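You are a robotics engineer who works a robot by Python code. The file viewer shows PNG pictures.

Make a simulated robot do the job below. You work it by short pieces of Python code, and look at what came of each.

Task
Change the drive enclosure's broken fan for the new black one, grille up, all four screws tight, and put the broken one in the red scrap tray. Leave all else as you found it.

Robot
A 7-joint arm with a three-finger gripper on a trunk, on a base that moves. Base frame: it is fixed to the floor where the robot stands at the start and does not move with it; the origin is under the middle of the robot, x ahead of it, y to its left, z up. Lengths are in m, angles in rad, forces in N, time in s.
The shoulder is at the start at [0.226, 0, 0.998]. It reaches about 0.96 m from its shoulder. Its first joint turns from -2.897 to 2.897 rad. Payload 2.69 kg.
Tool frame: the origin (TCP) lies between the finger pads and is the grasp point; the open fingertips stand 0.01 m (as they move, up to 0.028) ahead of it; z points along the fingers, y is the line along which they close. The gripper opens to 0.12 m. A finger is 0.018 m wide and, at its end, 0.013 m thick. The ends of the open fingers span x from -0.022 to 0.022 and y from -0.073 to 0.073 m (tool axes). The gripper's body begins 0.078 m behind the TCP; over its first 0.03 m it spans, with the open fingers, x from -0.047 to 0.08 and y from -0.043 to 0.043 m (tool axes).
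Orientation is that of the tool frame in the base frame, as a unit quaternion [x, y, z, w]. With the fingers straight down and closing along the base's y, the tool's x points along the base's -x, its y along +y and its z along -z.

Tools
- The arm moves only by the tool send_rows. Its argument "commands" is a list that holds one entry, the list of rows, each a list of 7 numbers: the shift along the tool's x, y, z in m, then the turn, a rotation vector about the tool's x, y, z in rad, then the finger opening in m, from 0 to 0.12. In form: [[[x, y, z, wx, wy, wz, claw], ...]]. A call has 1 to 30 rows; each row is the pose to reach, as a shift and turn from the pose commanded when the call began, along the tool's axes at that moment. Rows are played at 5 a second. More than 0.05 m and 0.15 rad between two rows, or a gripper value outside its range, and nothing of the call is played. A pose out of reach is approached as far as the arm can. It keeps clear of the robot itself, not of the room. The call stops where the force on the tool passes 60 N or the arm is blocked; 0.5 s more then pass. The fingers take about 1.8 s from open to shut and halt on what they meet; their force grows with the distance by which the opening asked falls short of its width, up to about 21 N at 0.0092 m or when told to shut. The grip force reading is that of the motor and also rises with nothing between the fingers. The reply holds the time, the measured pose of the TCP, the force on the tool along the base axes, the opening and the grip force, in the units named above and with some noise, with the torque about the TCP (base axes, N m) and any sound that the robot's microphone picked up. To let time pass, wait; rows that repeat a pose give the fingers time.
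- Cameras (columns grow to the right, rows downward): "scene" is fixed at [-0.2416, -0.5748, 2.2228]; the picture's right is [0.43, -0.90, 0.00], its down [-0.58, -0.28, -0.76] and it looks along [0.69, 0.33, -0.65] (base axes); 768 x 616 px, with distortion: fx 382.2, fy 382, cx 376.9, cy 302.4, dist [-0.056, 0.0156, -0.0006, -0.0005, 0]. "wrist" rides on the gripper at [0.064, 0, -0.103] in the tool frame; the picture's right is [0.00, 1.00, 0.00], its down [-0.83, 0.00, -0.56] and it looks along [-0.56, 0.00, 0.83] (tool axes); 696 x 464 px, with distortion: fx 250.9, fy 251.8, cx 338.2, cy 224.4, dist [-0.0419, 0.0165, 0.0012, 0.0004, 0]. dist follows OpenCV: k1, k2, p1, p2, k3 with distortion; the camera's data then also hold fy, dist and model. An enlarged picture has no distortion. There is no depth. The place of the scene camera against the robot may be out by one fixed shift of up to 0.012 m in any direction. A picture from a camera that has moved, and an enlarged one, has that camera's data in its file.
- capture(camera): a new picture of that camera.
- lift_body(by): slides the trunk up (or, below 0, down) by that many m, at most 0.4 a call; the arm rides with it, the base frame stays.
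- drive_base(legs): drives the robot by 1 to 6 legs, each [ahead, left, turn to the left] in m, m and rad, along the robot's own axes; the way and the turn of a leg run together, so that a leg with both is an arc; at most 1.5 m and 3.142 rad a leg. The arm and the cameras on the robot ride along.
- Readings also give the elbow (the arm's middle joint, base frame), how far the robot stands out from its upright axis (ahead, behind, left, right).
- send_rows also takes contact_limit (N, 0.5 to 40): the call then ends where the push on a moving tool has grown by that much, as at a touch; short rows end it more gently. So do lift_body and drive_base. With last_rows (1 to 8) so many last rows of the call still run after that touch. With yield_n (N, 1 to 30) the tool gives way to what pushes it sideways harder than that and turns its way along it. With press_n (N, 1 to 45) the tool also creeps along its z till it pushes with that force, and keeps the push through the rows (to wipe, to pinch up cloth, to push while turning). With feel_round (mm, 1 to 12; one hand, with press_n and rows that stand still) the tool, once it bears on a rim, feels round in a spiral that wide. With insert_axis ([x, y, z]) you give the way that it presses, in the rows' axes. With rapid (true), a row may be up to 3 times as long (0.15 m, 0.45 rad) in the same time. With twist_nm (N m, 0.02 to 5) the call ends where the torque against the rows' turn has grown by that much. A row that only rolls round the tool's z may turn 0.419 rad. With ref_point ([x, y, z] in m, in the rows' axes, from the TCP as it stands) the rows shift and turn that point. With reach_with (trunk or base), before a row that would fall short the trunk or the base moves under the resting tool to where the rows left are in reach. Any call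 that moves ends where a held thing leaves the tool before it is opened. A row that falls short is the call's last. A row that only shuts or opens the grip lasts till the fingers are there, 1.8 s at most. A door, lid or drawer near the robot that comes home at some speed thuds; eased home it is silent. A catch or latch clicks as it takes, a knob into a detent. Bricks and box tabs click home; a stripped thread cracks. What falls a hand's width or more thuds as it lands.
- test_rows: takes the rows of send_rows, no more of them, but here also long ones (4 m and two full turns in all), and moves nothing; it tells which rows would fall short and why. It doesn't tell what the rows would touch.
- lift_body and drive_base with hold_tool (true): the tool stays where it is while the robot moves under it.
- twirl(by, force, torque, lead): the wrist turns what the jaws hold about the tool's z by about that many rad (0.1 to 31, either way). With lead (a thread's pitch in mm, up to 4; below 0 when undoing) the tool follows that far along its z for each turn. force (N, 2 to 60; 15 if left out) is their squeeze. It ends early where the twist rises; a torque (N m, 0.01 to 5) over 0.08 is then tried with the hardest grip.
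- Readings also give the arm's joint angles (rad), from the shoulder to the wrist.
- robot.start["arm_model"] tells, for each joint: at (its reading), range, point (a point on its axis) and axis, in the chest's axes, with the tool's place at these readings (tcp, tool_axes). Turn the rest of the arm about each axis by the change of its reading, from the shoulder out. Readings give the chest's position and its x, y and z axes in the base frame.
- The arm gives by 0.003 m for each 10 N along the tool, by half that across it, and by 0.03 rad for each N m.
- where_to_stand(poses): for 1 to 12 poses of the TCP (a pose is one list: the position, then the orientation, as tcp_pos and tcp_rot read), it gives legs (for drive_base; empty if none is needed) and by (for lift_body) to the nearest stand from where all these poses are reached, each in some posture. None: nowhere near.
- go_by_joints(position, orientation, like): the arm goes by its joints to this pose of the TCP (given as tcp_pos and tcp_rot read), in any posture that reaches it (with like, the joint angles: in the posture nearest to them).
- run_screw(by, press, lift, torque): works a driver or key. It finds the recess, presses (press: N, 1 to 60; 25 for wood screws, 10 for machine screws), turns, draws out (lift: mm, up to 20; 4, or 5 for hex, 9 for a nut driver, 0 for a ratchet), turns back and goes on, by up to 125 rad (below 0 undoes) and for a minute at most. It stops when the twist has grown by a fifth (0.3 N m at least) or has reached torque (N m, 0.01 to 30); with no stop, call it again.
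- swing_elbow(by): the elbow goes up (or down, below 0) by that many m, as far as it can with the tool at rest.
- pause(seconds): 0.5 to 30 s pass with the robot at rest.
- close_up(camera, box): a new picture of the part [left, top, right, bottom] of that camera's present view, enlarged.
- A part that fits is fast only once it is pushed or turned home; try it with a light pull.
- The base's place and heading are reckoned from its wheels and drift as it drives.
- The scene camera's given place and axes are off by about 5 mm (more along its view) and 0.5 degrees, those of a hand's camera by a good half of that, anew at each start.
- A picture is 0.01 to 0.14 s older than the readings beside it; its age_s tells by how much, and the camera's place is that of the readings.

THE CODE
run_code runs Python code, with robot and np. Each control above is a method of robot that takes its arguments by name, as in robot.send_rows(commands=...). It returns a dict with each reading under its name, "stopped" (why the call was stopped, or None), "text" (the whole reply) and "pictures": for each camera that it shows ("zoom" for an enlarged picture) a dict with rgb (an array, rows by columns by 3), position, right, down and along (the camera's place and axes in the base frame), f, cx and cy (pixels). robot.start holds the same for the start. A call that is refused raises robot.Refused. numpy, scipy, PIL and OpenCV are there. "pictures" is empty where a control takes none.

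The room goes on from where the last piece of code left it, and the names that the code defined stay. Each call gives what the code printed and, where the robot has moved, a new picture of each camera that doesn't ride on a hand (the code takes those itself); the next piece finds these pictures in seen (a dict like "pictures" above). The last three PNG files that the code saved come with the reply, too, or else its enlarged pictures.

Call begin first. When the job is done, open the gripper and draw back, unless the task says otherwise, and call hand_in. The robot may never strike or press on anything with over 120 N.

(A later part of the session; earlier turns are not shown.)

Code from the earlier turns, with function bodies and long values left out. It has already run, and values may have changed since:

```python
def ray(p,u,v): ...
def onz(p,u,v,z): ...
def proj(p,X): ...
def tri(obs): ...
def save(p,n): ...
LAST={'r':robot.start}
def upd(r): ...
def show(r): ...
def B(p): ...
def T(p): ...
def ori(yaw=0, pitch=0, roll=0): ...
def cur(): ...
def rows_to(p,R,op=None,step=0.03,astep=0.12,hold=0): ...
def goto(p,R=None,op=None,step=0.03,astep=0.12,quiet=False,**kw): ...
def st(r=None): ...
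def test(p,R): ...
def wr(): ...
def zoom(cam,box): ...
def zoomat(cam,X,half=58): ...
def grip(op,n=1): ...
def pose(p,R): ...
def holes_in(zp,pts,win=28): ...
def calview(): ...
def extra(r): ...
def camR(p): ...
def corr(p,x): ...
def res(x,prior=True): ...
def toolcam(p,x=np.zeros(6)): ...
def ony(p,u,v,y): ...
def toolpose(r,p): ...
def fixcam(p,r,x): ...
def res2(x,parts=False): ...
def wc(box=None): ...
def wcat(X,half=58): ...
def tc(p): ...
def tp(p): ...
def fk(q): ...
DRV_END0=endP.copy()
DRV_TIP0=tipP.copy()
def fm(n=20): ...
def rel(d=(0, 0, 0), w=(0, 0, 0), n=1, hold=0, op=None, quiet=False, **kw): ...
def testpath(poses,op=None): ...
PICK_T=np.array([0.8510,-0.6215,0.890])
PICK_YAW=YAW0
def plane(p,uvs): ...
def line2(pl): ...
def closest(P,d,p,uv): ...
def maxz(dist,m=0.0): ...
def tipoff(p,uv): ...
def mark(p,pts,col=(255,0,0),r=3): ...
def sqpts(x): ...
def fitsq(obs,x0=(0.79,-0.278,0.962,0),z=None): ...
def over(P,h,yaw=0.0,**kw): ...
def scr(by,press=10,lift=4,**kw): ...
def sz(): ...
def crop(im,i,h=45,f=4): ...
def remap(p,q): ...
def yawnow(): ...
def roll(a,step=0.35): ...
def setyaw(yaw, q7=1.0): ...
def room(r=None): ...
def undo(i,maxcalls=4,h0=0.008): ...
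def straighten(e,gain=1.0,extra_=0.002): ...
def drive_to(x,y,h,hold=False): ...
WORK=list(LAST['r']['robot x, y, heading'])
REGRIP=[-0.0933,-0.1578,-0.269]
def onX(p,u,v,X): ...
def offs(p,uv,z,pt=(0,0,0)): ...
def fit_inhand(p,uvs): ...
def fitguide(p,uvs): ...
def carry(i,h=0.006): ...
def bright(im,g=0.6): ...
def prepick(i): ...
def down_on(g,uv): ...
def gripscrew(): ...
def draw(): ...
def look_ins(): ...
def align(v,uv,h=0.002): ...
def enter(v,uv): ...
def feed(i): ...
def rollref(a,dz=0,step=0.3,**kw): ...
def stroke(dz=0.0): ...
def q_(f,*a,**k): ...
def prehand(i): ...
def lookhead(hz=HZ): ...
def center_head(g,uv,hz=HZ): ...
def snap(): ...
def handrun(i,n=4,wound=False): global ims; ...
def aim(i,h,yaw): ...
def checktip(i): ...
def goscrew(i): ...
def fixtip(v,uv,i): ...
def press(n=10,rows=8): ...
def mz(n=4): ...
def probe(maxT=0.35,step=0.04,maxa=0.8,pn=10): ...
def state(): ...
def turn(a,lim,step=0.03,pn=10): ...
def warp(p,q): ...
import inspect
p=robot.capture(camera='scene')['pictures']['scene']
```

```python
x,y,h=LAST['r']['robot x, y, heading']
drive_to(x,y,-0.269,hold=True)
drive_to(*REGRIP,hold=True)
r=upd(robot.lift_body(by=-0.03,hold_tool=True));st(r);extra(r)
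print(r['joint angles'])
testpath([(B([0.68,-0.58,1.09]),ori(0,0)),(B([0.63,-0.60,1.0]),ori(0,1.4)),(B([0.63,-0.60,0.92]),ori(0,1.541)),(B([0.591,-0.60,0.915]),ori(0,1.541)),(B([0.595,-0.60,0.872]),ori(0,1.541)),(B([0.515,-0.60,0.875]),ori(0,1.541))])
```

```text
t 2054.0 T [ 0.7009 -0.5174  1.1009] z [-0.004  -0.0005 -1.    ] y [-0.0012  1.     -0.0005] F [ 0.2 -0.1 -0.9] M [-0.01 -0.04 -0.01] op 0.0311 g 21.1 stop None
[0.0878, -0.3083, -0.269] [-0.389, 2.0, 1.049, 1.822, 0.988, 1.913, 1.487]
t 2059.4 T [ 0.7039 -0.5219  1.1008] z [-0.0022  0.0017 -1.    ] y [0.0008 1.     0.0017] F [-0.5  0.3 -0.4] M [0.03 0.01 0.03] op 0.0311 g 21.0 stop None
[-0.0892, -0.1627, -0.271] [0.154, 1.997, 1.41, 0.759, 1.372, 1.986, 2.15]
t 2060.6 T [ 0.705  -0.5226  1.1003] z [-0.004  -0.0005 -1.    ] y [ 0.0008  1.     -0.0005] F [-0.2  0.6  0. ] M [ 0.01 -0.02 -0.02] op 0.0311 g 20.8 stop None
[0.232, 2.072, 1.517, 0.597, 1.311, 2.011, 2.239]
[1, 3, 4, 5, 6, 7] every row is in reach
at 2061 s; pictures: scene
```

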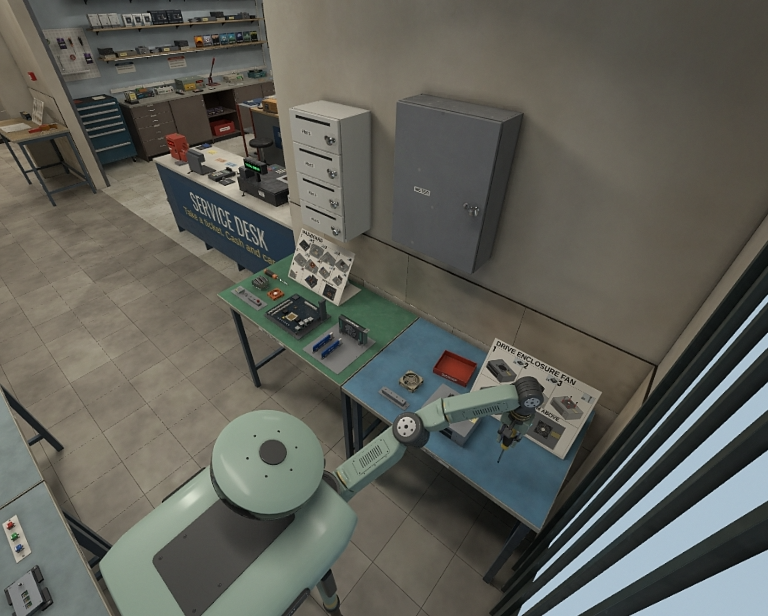

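```python
goto(B([0.68,-0.58,1.09]),ori(0,0),step=0.015)
goto(B([0.63,-0.60,1.0]),ori(0,1.4),step=0.012,astep=0.07)
goto(B([0.61,-0.60,0.94]),ori(0,1.541),step=0.012,astep=0.07)
print(LAST['r']['joint angles'],T(LAST['r']['elbow']) if 'elbow' in LAST['r'] else LAST['r'].keys())
p=wc();save(p,'w.png')
```

```text
t 2062.0 T [ 0.68   -0.5806  1.0903] z [-0.0022  0.0017 -1.    ] y [0.0008 1.     0.0017] F [-0.6 -0.7 -0.9] M [ 0.01 -0.02  0.  ] op 0.0311 g 20.7 stop None
t 2066.6 T [ 0.6285 -0.6     0.9999] z [ 0.9861  0.0018 -0.1662] y [-0.0019  1.     -0.0009] F [ 0.2 -0.7 -0.7] M [-0.01  0.01  0.  ] op 0.0311 g 21.2 stop None
t 2068.3 T [ 0.6088 -0.599   0.9388] z [ 0.9994 -0.0014 -0.0344] y [0.0014 1.     0.001 ] F [-0.3  0.2 -0.6] M [ 0.02  0.06 -0.01] op 0.0311 g 20.6 stop None
[0.286, 1.974, 2.025, 1.953, 2.58, 1.976, 0.951] [ 0.4966 -0.3084  1.1274]
at 2068 s; pictures: scene, w.png
```

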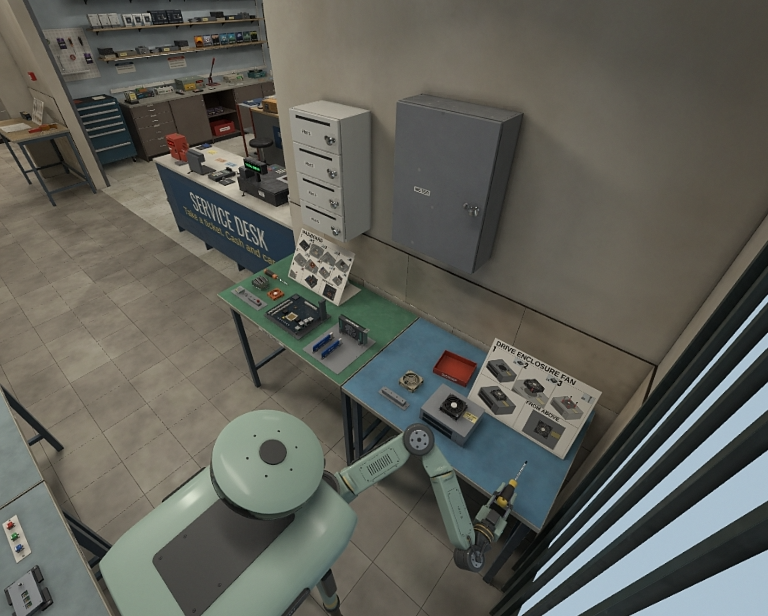

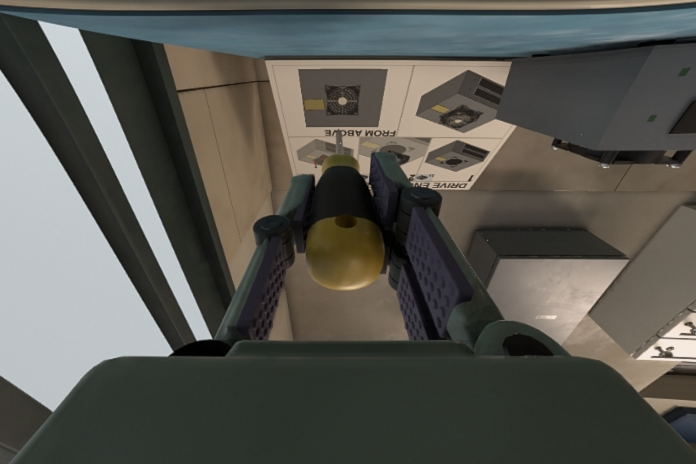

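```python
goto(B([0.60,-0.60,1.02]),ori(0,1.15),step=0.012,astep=0.07)
goto(B([0.60,-0.60,1.05]),ori(0,0.7),step=0.012,astep=0.07)
pe=wc();save(pe,'w.png')
for X in (0.615,0.623,0.631):
    print(X,[proj(pe,B([X,y,0.86]))[0].round(1) for y in (-0.7,-0.6,-0.5)])
pz_=wcat(B([0.623,-0.60,0.86]),70);save(pz_,'z.png')
```

```text
t 2070.1 T [ 0.6015 -0.5999  1.0192] z [ 0.9151 -0.0008 -0.4033] y [-0.0003  1.     -0.0027] F [-0.1 -0.5  0. ] M [-0.02  0.    0.01] op 0.0311 g 20.6 stop None
t 2071.8 T [ 0.5997 -0.5994  1.0512] z [ 0.6426  0.0006 -0.7662] y [-0.0029  1.     -0.0017] F [-0.4  0.5 -1.1] M [-0.02  0.05  0.01] op 0.0311 g 21.3 stop None
0.615 [array([213.6, -12.8]), array([341.8, -12.4]), array([469.8, -11. ])]
0.623 [array([218.4,  -0.9]), array([341.6,  -0.7]), array([464.7,   0.8])]
0.631 [array([222.7,  10. ]), array([341.5,  10. ]), array([460.1,  11.6])]
at 2072 s; pictures: scene, w.png, z.png
```

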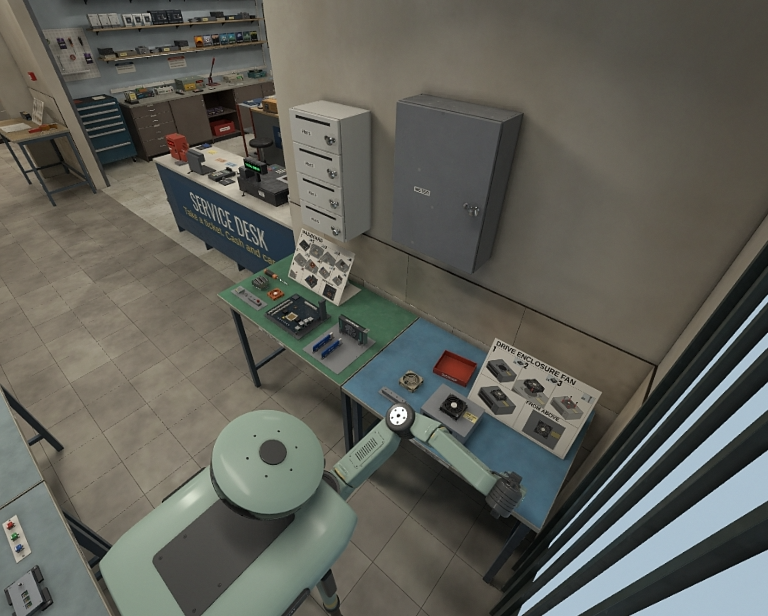

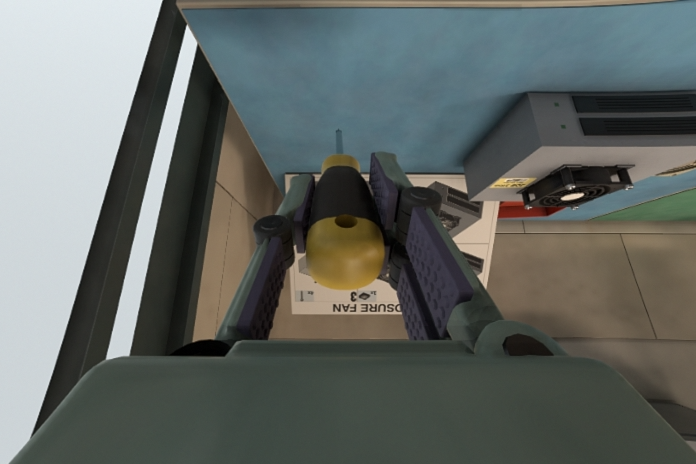

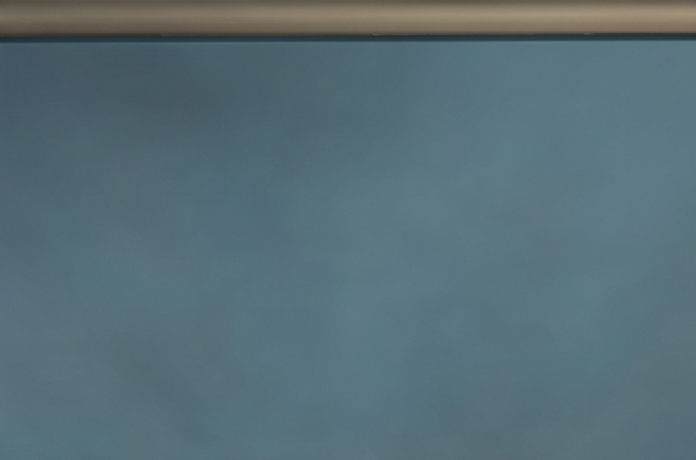

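```python
print([T(onz(pz_,u,40,0.86)).round(4) for u in (100,348,600)])
goto(B([0.60,-0.60,1.02]),ori(0,1.15),step=0.012,astep=0.07)
goto(B([0.595,-0.60,0.94]),ori(0,1.541),step=0.012,astep=0.07)
goto(B([0.591,-0.60,0.905]),ori(0,1.541),step=0.008,astep=0.07)
p=wc();save(p,'w.png')
save(zoomat('scene',B([0.62,-0.60,0.89]),60),'s.png')
```

```text
[array([ 0.6295, -0.6432,  0.86  ]), array([ 0.6293, -0.6004,  0.86  ]), array([ 0.629, -0.557,  0.86 ])]
t 2073.7 T [ 0.6009 -0.6009  1.0216] z [ 0.9115  0.0012 -0.4112] y [0.002  1.     0.0073] F [ 0.4 -0.7 -0.2] M [ 0.    0.03 -0.01] op 0.0311 g 21.1 stop None
t 2075.6 T [ 0.5937 -0.5986  0.9405] z [ 0.9995 -0.0031 -0.0317] y [ 0.0029  1.     -0.0086] F [-0.5 -0.8 -1.3] M [-0.03  0.06 -0.02] op 0.0311 g 20.4 stop None
t 2077.0 T [ 0.592  -0.6018  0.9041] z [ 0.9996  0.0043 -0.0291] y [-0.0041  1.      0.0047] F [ 0.1 -0.9 -0.6] M [-0.05  0.04 -0.02] op 0.0311 g 20.8 stop None
at 2077 s; pictures: scene, w.png, s.png
```

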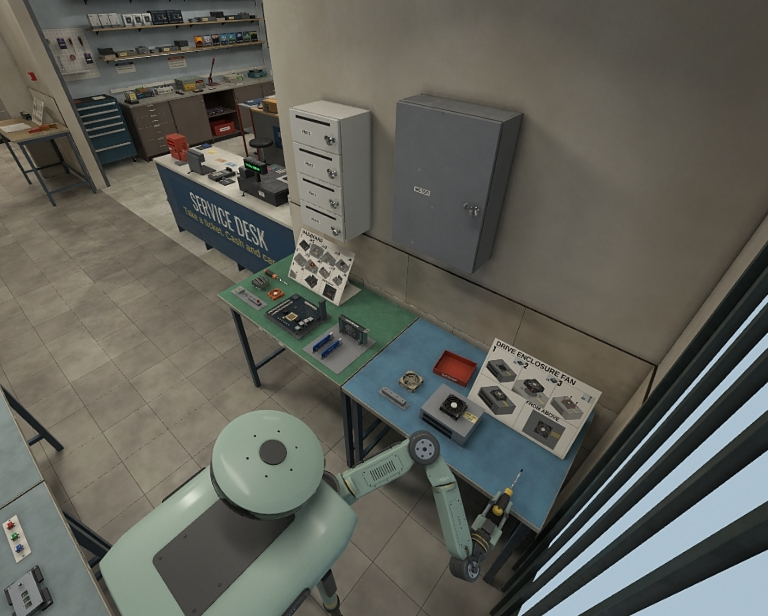

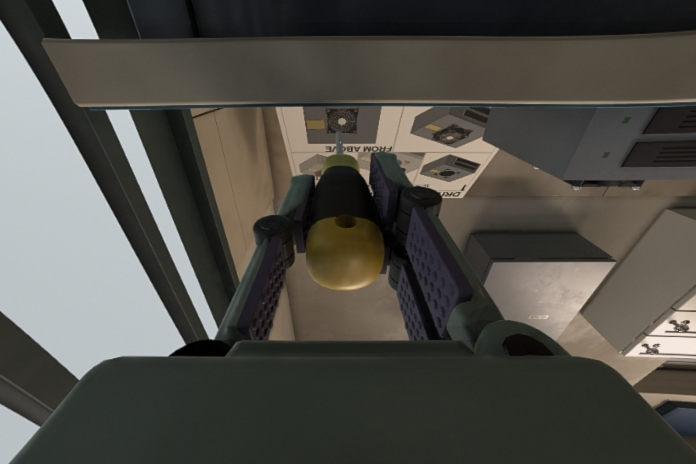

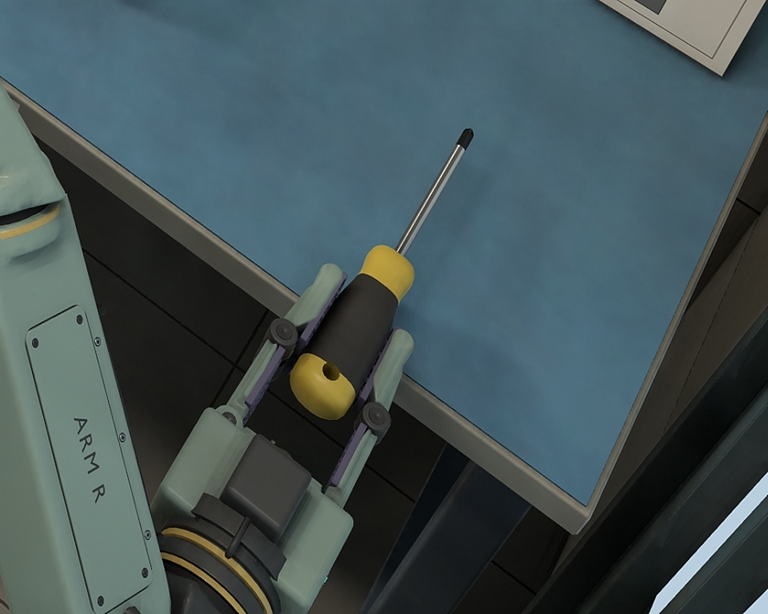

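```python
goto(B([0.648,-0.60,0.903]),ori(0,1.53),step=0.008,astep=0.05)
print(LAST['r']['joint angles'])
r=rel((0,0,-0.024),n=16,contact_limit=1.5)
print(r['text'][-400:])
save(wc(),'w.png')
save(zoomat('scene',B([0.68,-0.60,0.88]),60),'s.png')
```

```text
t 2079.0 T [ 0.6481 -0.5997  0.9042] z [ 0.9992 -0.0058 -0.0384] y [ 0.0058  1.     -0.001 ] F [-0.8 -0.1 -1.3] M [-0.03  0.06  0.04] op 0.0311 g 20.6 stop None
[0.305, 1.965, 2.152, 1.871, 2.594, 1.855, 0.881]
t 2082.6 T [ 0.6478 -0.5993  0.8829] z [ 0.9992 -0.0058 -0.0384] y [ 0.0058  1.     -0.001 ] F [-1.   0.  -0.1] M [ 0.05  0.   -0.02] op 0.0311 g 21.1 stop stopped in row 16: the force on the tool changed by as much as was asked; the commanded pose now lies on the row's line, as far along as the tool got
   >> stopped in row 16: the force on the tool changed by as much as was asked; the commanded pose now lies on the row's line, as far along as the tool got
nk travel left (down, up): [-0.578, 0.035]
robot x, y, heading: [-0.0892, -0.1627, -0.271]
stands out: [0.723, 0.306, 0.306, 0.466]
chest position: [0.0297, -0.1986, 1.0017]
chest axes: [[0.9641, -0.2656, 0.0], [0.2656, 0.9641, 0.0], [0.0, 0.0, 1.0]]
stopped in row 16: the force on the tool changed by as much as was asked; the commanded pose now lies on the row's line, as far along as the tool got
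at 2083 s; pictures: scene, w.png, s.png
```

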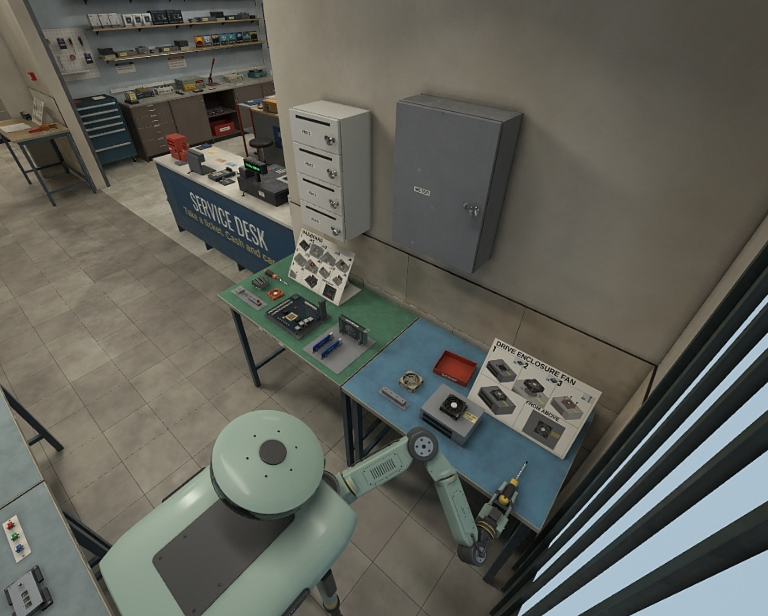

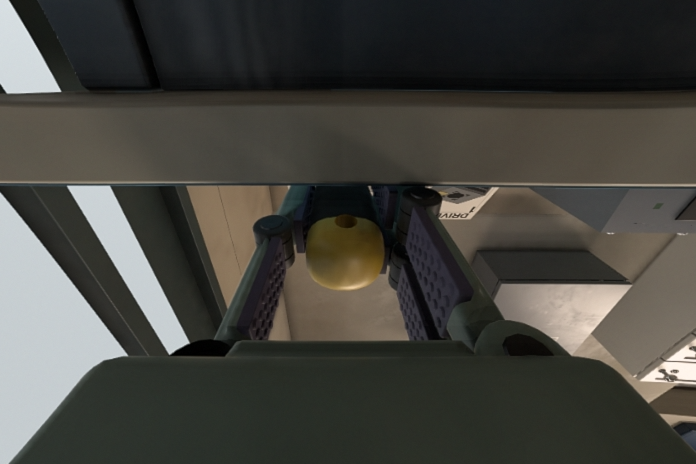

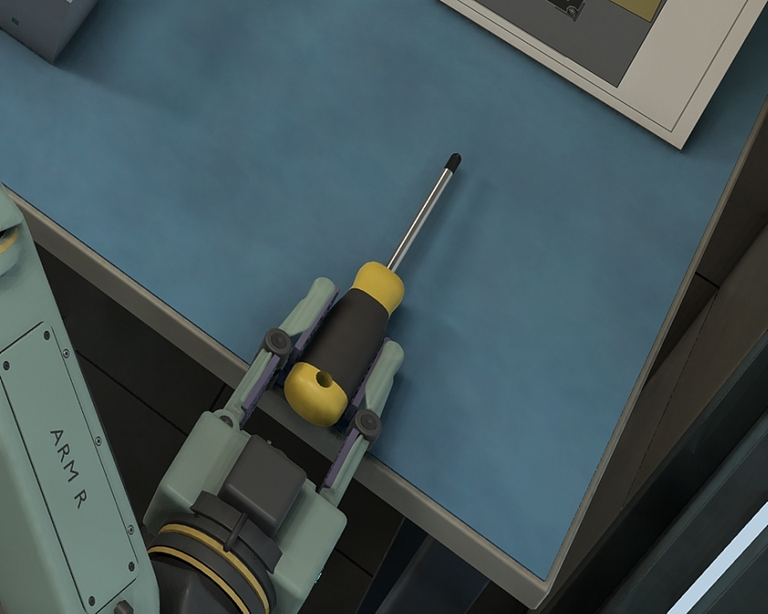

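```python
rel((0,0,0.001),n=1,hold=1)
grip(0.036,5)
save(wc(),'w.png')
save(zoomat('scene',B([0.68,-0.60,0.88]),60),'s.png')
```

```text
t 2083.4 T [ 0.6495 -0.6011  0.8842] z [ 0.9991 -0.003  -0.0412] y [ 0.003   1.     -0.0013] F [-0.1  0.4 -1.2] M [0.01 0.08 0.02] op 0.0311 g 20.9 stop None
t 2084.7 T [ 0.6484 -0.599   0.8835] z [ 0.9992 -0.0002 -0.0412] y [ 0.0002  1.     -0.0013] F [ 0.4 -0.6 -0.1] M [0.   0.03 0.04] op 0.0353 g 0.3 stop None
   >> mean force: [-0.25, -0.09, -0.04]
at 2085 s; pictures: scene, w.png, s.png
```

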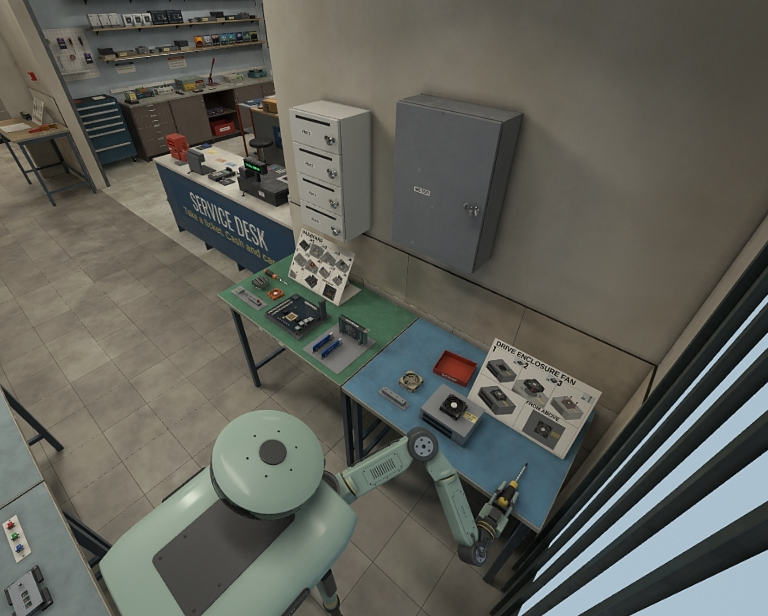

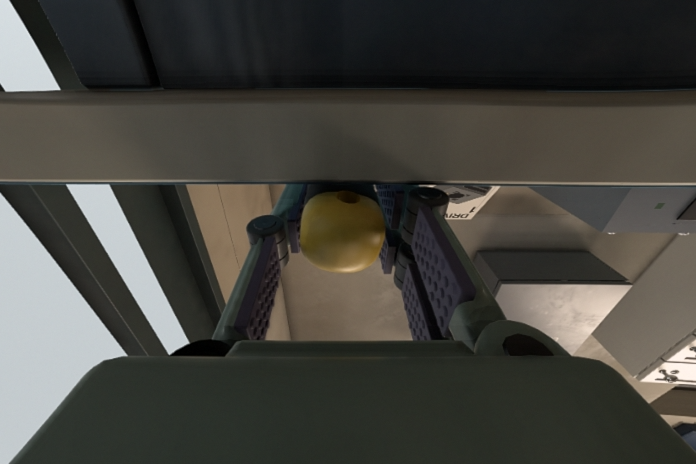

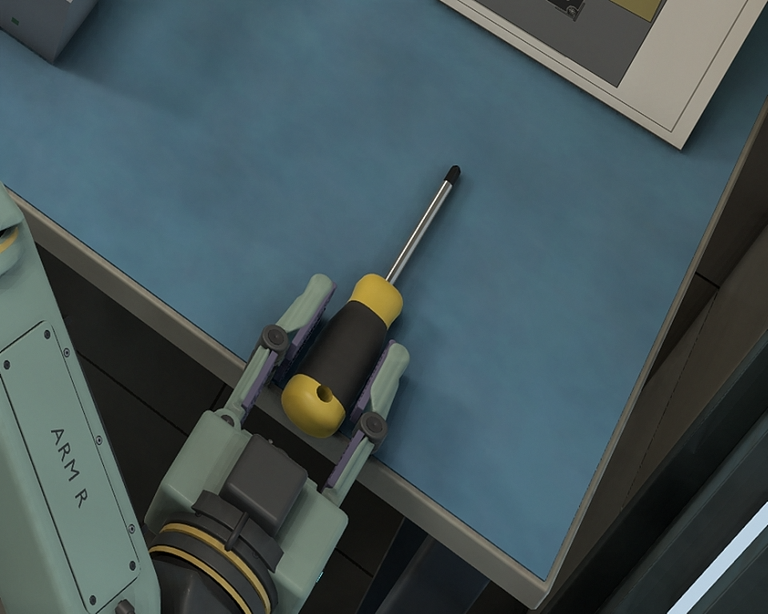

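```python
grip(0.058,4)
save(zoomat('scene',B([0.68,-0.60,0.88]),60),'s0.png')
rel((-0.005,0,0.008),n=2)
rel((-0.07,0,0.03),n=7)
save(zoomat('scene',B([0.68,-0.60,0.88]),60),'s.png')
```

```text
t 2086.1 T [ 0.6484 -0.599   0.8836] z [ 0.9991 -0.003  -0.0412] y [ 0.003   1.     -0.0013] F [-0.7  0.7  0.4] M [0. 0. 0.] op 0.0576 g 0.1 stop None
   >> mean force: [0.12, 0.03, 0.07]
t 2087.0 T [ 0.6435 -0.5991  0.8926] z [ 0.9991 -0.0044 -0.0414] y [0.0044 1.     0.    ] F [ 0.5 -0.9  1. ] M [ 0.03 -0.    0.03] op 0.0576 g 0.1 stop None
t 2088.8 T [ 0.5724 -0.6002  0.9223] z [ 0.9992 -0.0014 -0.0396] y [ 0.0014  1.     -0.0025] F [-0.5  0.3 -0.4] M [ 0.02 -0.01  0.01] op 0.0576 g 0.1 stop None
at 2089 s; pictures: scene, s0.png, s.png
```

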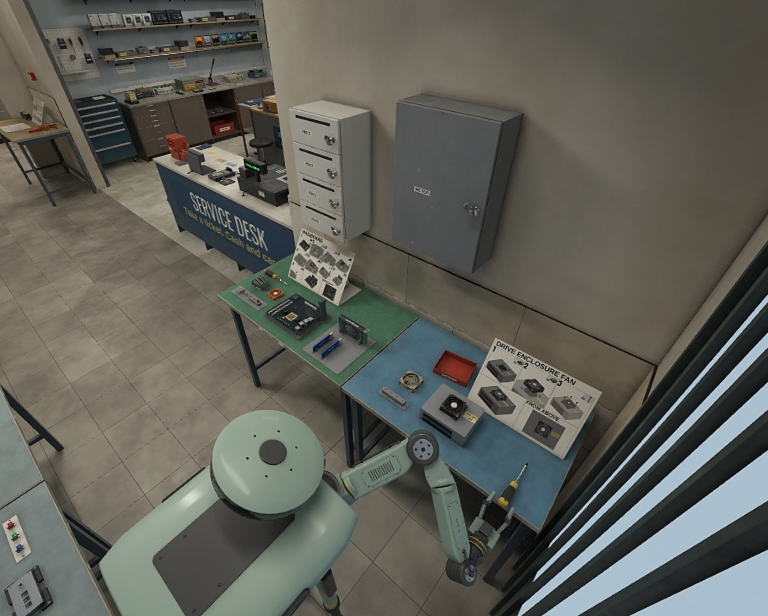

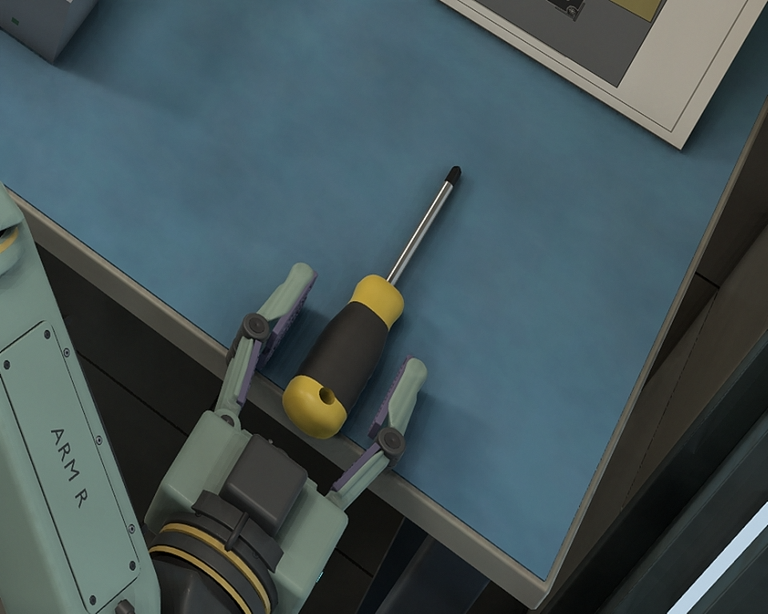

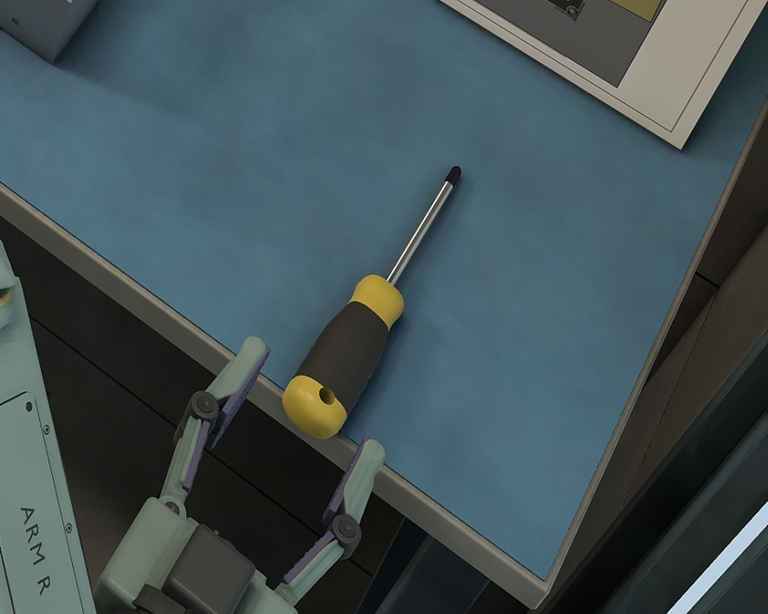

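```python
goto(B([0.56,-0.60,0.98]),ori(0,1.2),step=0.015,astep=0.08)
goto(B([0.62,-0.58,1.04]),ori(0,0),step=0.015,astep=0.1)
drive_to(-0.008,-0.279,-0.268,hold=True)
goto(B([0.68,-0.60,1.0]),ori(0,0),step=0.015,op=0.06)
pd=wc();save(pd,'w.png')
print(LAST['r']['joint angles'])
testpath([(B([0.675,-0.60,0.89]),ori(0)),(B([0.70,-0.60,0.91]),ori(0)),(B([0.73,-0.61,0.91]),ori(PICK_YAW)),(B([0.85,-0.615,0.91]),ori(PICK_YAW)),(B([0.851,-0.615,0.89]),ori(PICK_YAW))])
```

```text
t 2090.2 T [ 0.561  -0.6006  0.9788] z [ 0.933   0.0022 -0.36  ] y [0.0001 1.     0.0064] F [ 0.4  0.1 -0.4] M [-0.03  0.03 -0.02] op 0.0576 g 0.1 stop None
t 2093.2 T [ 0.6195 -0.5804  1.0398] z [-0.0042  0.0015 -1.    ] y [0.0028 1.     0.0014] F [ 0.1 -0.1 -0.7] M [ 0.01 -0.01 -0.05] op 0.0576 g 0.1 stop None
t 2096.6 T [ 0.6165 -0.5778  1.0391] z [ 0.0022 -0.0017 -1.    ] y [ 0.0008  1.     -0.0017] F [ 0.1 -0.7  0. ] M [ 0.02 -0.01  0.02] op 0.0576 g 0.1 stop None
[-0.0135, -0.2794, -0.265] [-0.175, 1.895, 1.122, 1.712, 1.159, 1.939, 1.454]
t 2098.2 T [ 0.679  -0.5983  1.0004] z [ 0.0015  0.0042 -1.    ] y [0.0028 1.     0.0042] F [ 0.3 -0.2 -0.4] M [-0.01  0.02  0.  ] op 0.0601 g 0.0 stop None
[-0.136, 1.88, 1.271, 1.56, 1.251, 1.862, 1.625]
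[1, 2, 5, 6, 7] every row is in reach
at 2098 s; pictures: scene, w.png
```

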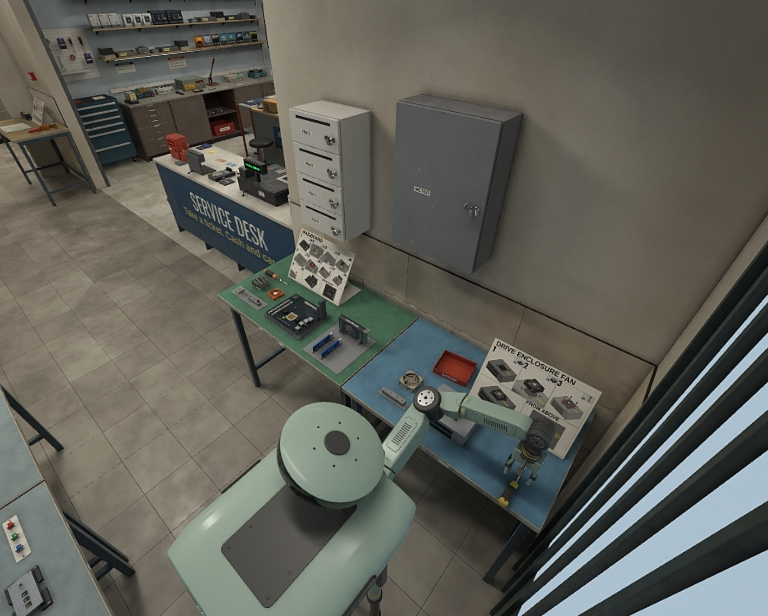

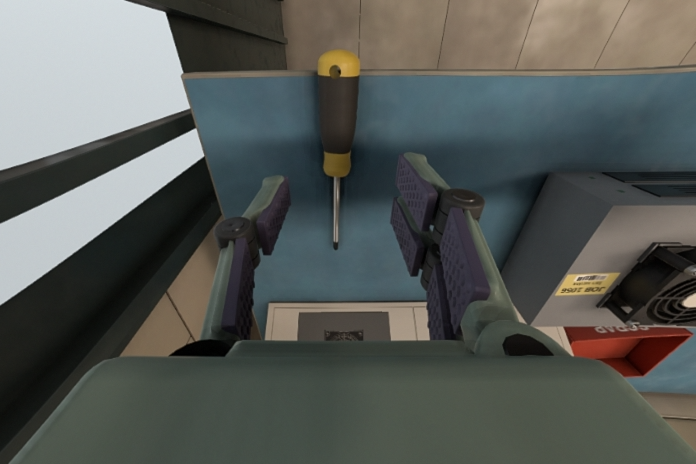

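```python
e=T(onz(pd,339,50,0.878));t=T(onz(pd,336,249,0.864));c=T(onz(pd,337,176,0.870))
print(e,t,c,np.linalg.norm(e-t))
print('mat edge',[T(onz(pd,u,v,0.86)).round(4) for u,v in ((250,77),(450,75))])
print('corner',T(onz(pd,183,75,0.86)),'sheet corner',T(onz(pd,269,303,0.86)))
pz_=wc([250,30,430,270]);save(pz_,'z.png');print(pz_['rgb'].shape)
```

```text
[ 0.6096 -0.5992  0.878 ] [ 0.8116 -0.6024  0.864 ] [ 0.7138 -0.6009  0.87  ] 0.20253705096617816
mat edge [array([ 0.6278, -0.6746,  0.86  ]), array([ 0.6262, -0.5048,  0.86  ])]
corner [ 0.6256 -0.7315  0.86  ] sheet corner [ 0.9174 -0.7024  0.86  ]
(460, 696, 3)
at 2098 s; pictures: z.png
```

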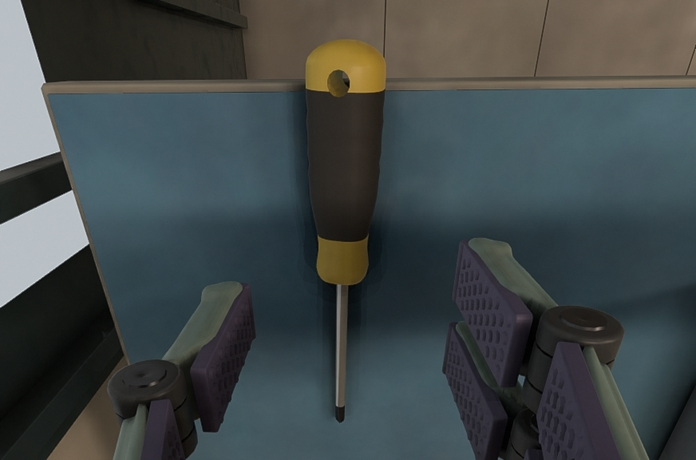

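```python
goto(B([0.669,-0.6003,0.93]),ori(-0.015),step=0.015)
goto(B([0.669,-0.6003,0.8905]),ori(-0.015),step=0.005,contact_limit=3)
grip(0.04,2)
grip(0,3)
save(wc(),'w0.png')
rel((0,0,0.012),n=6,hold=2)
save(wc(),'w.png')
save(zoomat('scene',B([0.70,-0.60,0.89]),60),'s.png')
```

```text
t 2099.6 T [ 0.669  -0.602   0.9321] z [-0.0032 -0.0065 -1.    ] y [ 0.011   0.9999 -0.0065] F [ 0.2 -0.1 -0.4] M [0.01 0.   0.05] op 0.0601 g 0.0 stop None
t 2101.8 T [ 0.6701 -0.5995  0.8893] z [ 0.002   0.0003 -1.    ] y [0.0149 0.9999 0.0003] F [-0.1  0.3 -0.6] M [-0.01 -0.01 -0.02] op 0.0601 g 0.2 stop None
t 2102.8 T [ 0.6701 -0.5995  0.8893] z [ 0.002   0.0003 -1.    ] y [0.0149 0.9999 0.0003] F [0.1 0.1 0.4] M [ 0.01 -0.01 -0.03] op 0.0398 g 0.0 stop None
   >> mean force: [-0.12, 0.02, -0.1]
t 2104.0 T [ 0.6701 -0.5996  0.8894] z [ 0.  0. -1.] y [0.0149 0.9999 0.    ] F [-0.  -0.2 -0.1] M [-0.02  0.03 -0.04] op 0.0333 g 20.1 stop None
   >> mean force: [-0.08, 0.01, 0.26]
t 2105.7 T [ 0.6709 -0.6001  0.9003] z [-0.0042  0.0015 -1.    ] y [0.0149 0.9999 0.0014] F [-0.8  0.1 -0.6] M [ 0.02  0.01 -0.02] op 0.0333 g 21.1 stop None
   >> mean force: [-0.34, -0.37, -1.01]
at 2106 s; pictures: scene, w0.png, w.png, s.png
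```

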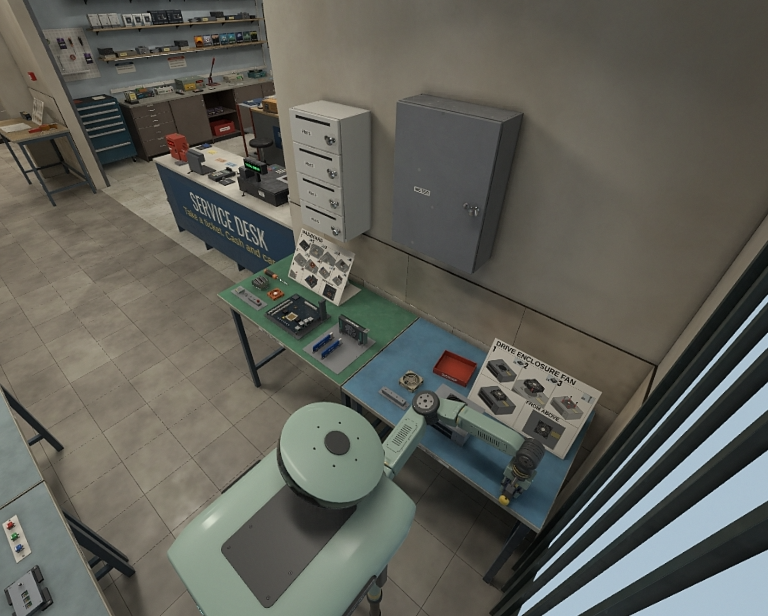

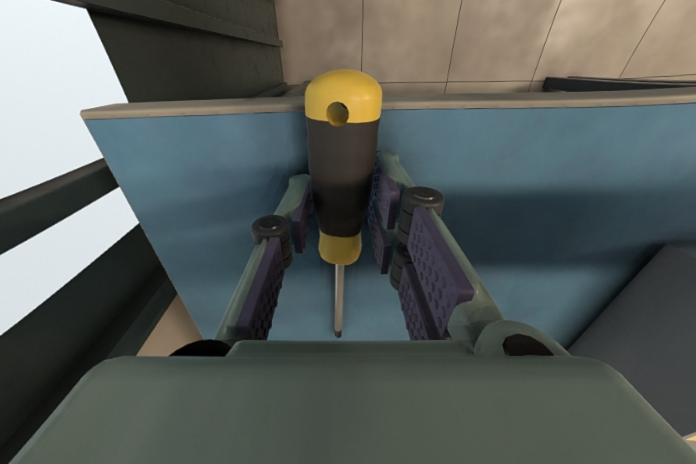

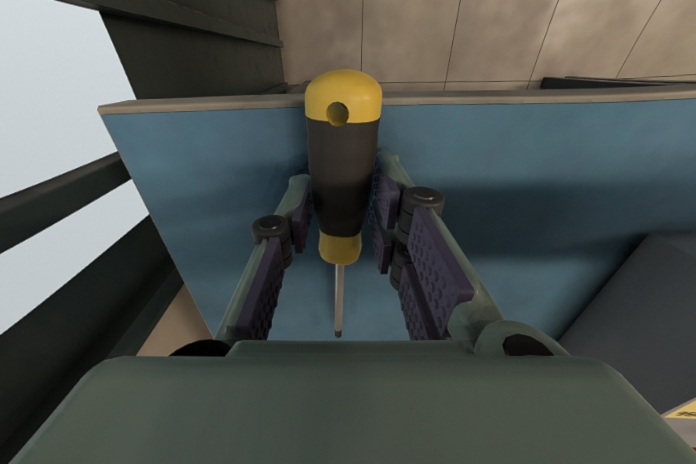

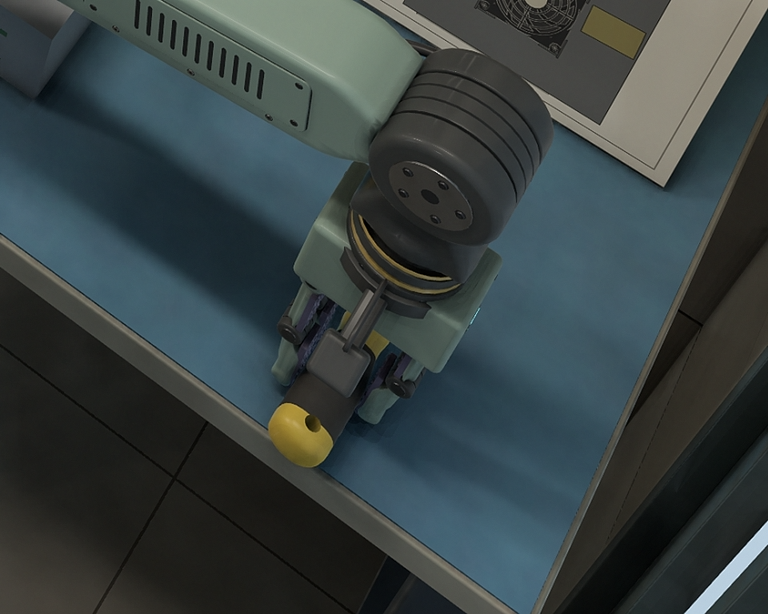

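```python
goto(B([0.715,-0.605,0.906]),ori(-0.015),step=0.006)
YW=np.pi/2+0.085
goto(B([0.73,-0.615,0.906]),ori(YW),step=0.006,astep=0.06)
save(wc(),'w0.png')
print(LAST['r']['joint angles'],T(LAST['r']['elbow']))
goto(B([0.851,-0.618,0.904]),ori(YW),step=0.008,contact_limit=4)
save(wc(),'w.png')
save(zoomat('scene',B([0.85,-0.60,0.89]),60),'s.png')
```

```text
t 2107.6 T [ 0.714  -0.6047  0.9071] z [ 0.0062 -0.0012 -1.    ] y [ 0.0149  0.9999 -0.0011] F [-0.1  0.2 -1.3] M [-0.    0.04  0.01] op 0.0333 g 20.9 stop None
t 2113.7 T [ 0.7294 -0.6149  0.9049] z [-0.0033  0.0023 -1.    ] y [-0.9964 -0.0853  0.0031] F [ 0.2  0.1 -1.3] M [-0.03 -0.02 -0.02] op 0.0333 g 20.7 stop None
[-0.11, 1.852, 1.517, 1.487, 1.293, 1.648, 0.089] [ 0.6336 -0.2703  1.1047]
t 2118.9 T [ 0.8505 -0.618   0.9041] z [-0.0044  0.0006 -1.    ] y [-0.9965 -0.0838  0.0044] F [ 0.8 -0.7 -0.9] M [-0.02  0.03  0.01] op 0.0328 g 20.7 stop None
at 2119 s; pictures: scene, w0.png, w.png, s.png
```

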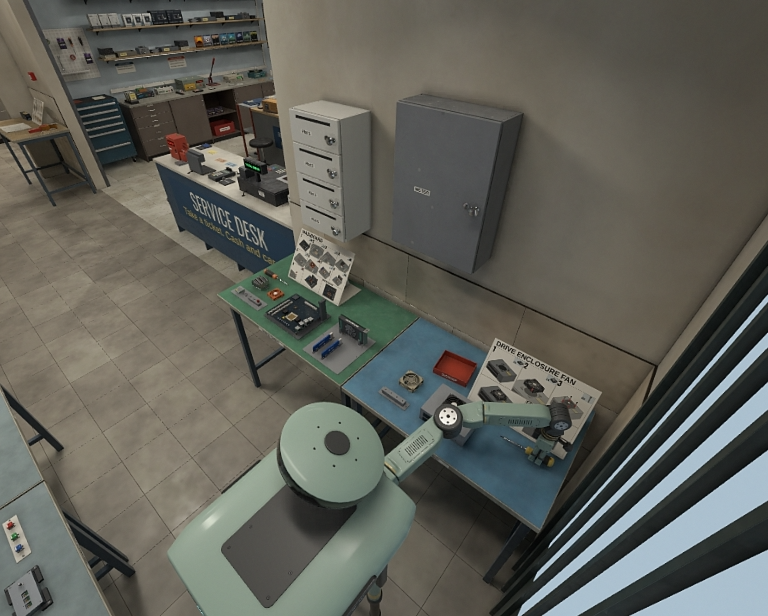

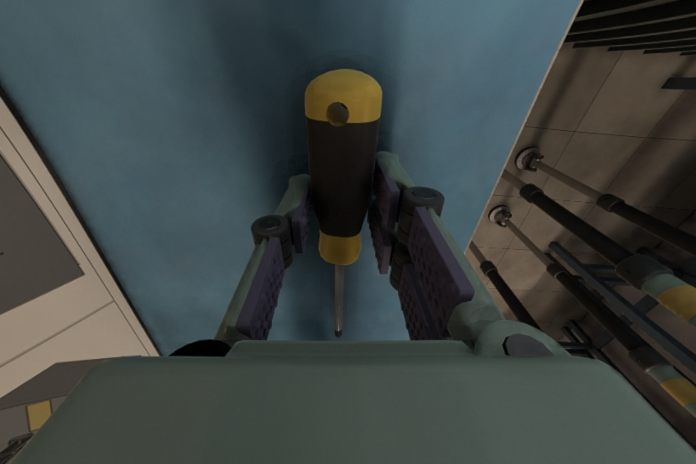

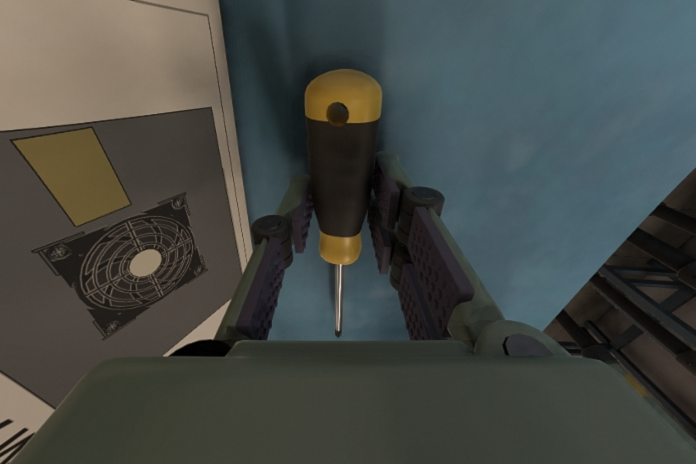

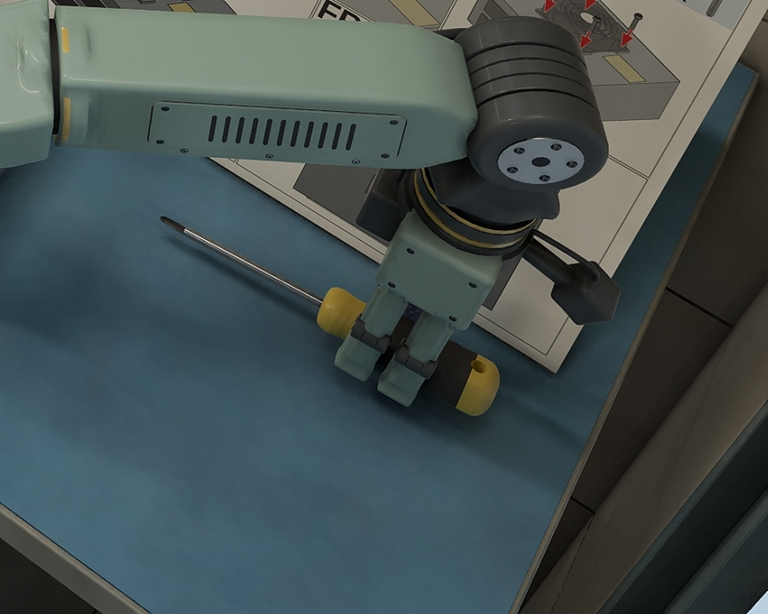

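```python
rel((0,0,-0.0155),n=10,contact_limit=2)
grip(0.038,3)
grip(0.055,2)
save(wc(),'w.png')
rel((0,0,0.04),n=5)
goto(B([0.80,-0.58,1.02]),ori(YW),step=0.015)
goto(B([0.74,-0.42,1.10]),ori(0),step=0.02,astep=0.12)
print(LAST['r']['joint angles'])
ps=robot.capture(camera='scene')['pictures']['scene']
s0=robot.start['pictures']['scene']['rgb']
from PIL import Image
a=Image.fromarray(s0[400:540,460:620]).resize((640,560),Image.LANCZOS);b=Image.fromarray(ps['rgb'][400:540,460:620]).resize((640,560),Image.LANCZOS)
Image.fromarray(np.hstack([np.array(a),np.array(b)])).save('cmp.png')
```

```text
t 2121.7 T [ 0.8509 -0.6191  0.8891] z [-0.0033  0.0023 -1.    ] y [-0.9965 -0.0838  0.0031] F [-0.  -0.3  0.4] M [-0.01 -0.   -0.02] op 0.0328 g 20.9 stop stopped in row 10: the force on the tool changed by as much as was asked; the commanded pose now lies on the row's line, as far along as the tool got
   >> stopped in row 10: the force on the tool changed by as much as was asked; the commanded pose now lies on the row's line, as far along as the tool got
t 2122.7 T [ 0.8508 -0.6191  0.8891] z [ 0.0054 -0.0062 -1.    ] y [-0.9965 -0.0838 -0.0049] F [-0.6  0.3  1. ] M [-0.04 -0.01 -0.04] op 0.0381 g 0.1 stop None
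   >> mean force: [0.06, -0.27, 0.33]
t 2123.4 T [ 0.8508 -0.6191  0.8891] z [ 0.0054 -0.0062 -1.    ] y [-0.9965 -0.0838 -0.0049] F [-0.6 -0.5  0.5] M [-0.    0.01  0.01] op 0.0547 g 0.2 stop None
   >> mean force: [-0.11, -0.11, 0.52]
t 2124.8 T [ 0.8522 -0.62    0.9315] z [ 0.0026 -0.0067 -1.    ] y [-0.9965 -0.0838 -0.0021] F [-0.6 -0.4  0.3] M [ 0.02 -0.03 -0.01] op 0.0547 g 0.1 stop None
t 2126.8 T [ 0.799  -0.5798  1.02  ] z [ 0.0039  0.0021 -1.    ] y [-0.9963 -0.0853 -0.0041] F [-0.5  0.1 -0.3] M [0.   0.03 0.  ] op 0.0547 g 0.1 stop None
t 2130.1 T [ 0.7425 -0.4192  1.1005] z [ 0.0003 -0.002  -1.    ] y [ 0.0028  1.     -0.002 ] F [-0.2  0.1  0. ] M [0.01 0.02 0.03] op 0.0547 g 0.1 stop None
[-0.518, 2.011, 1.136, 1.464, 1.134, 2.009, 2.0]
at 2130 s; pictures: scene, w.png, cmp.png
```

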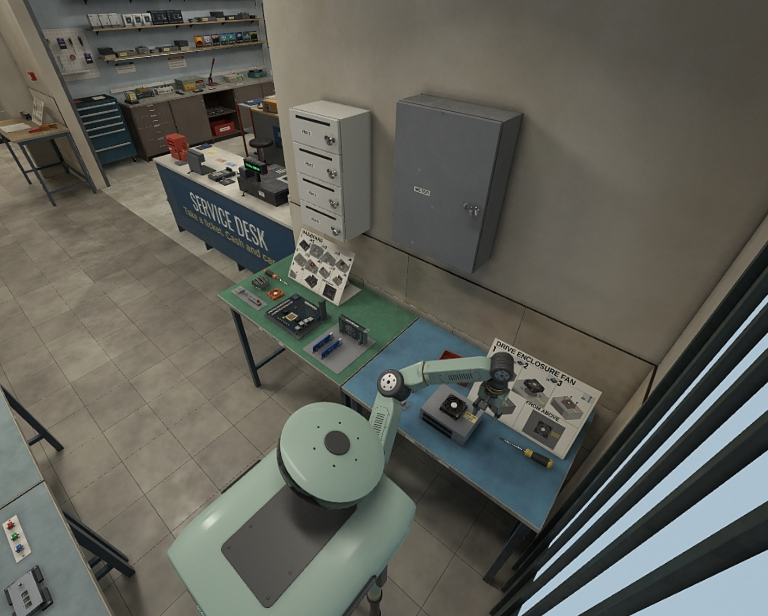

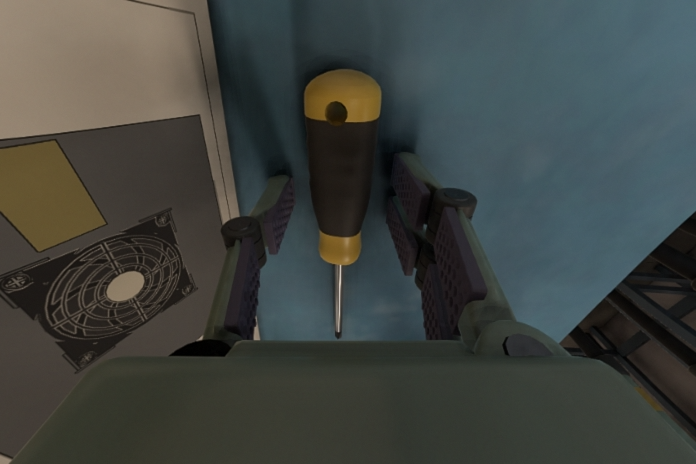

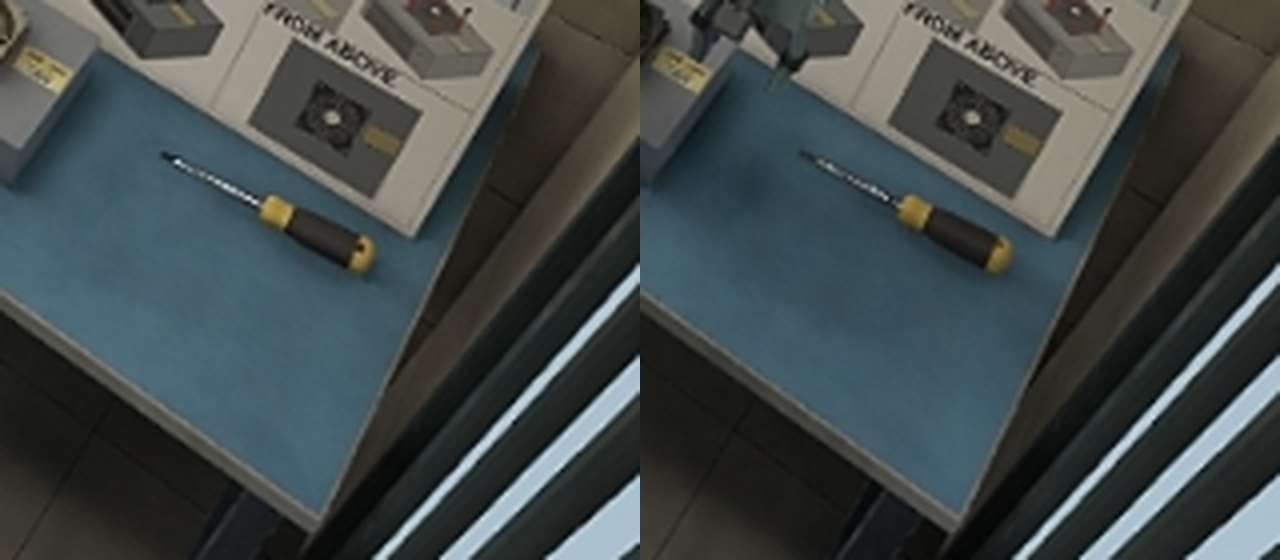

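```python
goto(B([0.78,-0.25,1.10]),ori(0),step=0.02,op=0.10)
drive_to(0.153,-0.220,-0.07,hold=True)
print(LAST['r']['joint angles'],T(LAST['r']['elbow']))
testpath([(B([0.83,-0.05,1.02]),ori(0)),(B([0.83,-0.05,0.89]),ori(0)),(B([0.83,-0.05,0.98]),ori(0)),(B([1.0,-0.15,0.98]),ori(0)),(B([1.0,-0.15,0.89]),ori(0))])
save(wc(),'w.png')
```

```text
t 2132.3 T [ 0.7787 -0.2493  1.1022] z [-0.0067  0.0051 -1.    ] y [0.0008 1.     0.0051] F [-0.1  0.4  0.2] M [-0.01 -0.01  0.04] op 0.0998 g 0.1 stop None
t 2138.3 T [ 0.7757 -0.2499  1.1022] z [-0.0042  0.0014 -1.    ] y [-0.0012  1.      0.0015] F [0.4 0.1 0.1] M [ 0.01  0.01 -0.02] op 0.0998 g 0.0 stop None
[0.1476, -0.2189, -0.074] [-0.627, 2.162, 1.051, 1.806, 0.843, 1.85, 1.892]
[-0.627, 2.162, 1.051, 1.806, 0.843, 1.85, 1.892] [0.6447 0.0617 1.2158]
[1, 2, 3, 4, 5] every row is in reach
at 2138 s; pictures: scene, w.png
```

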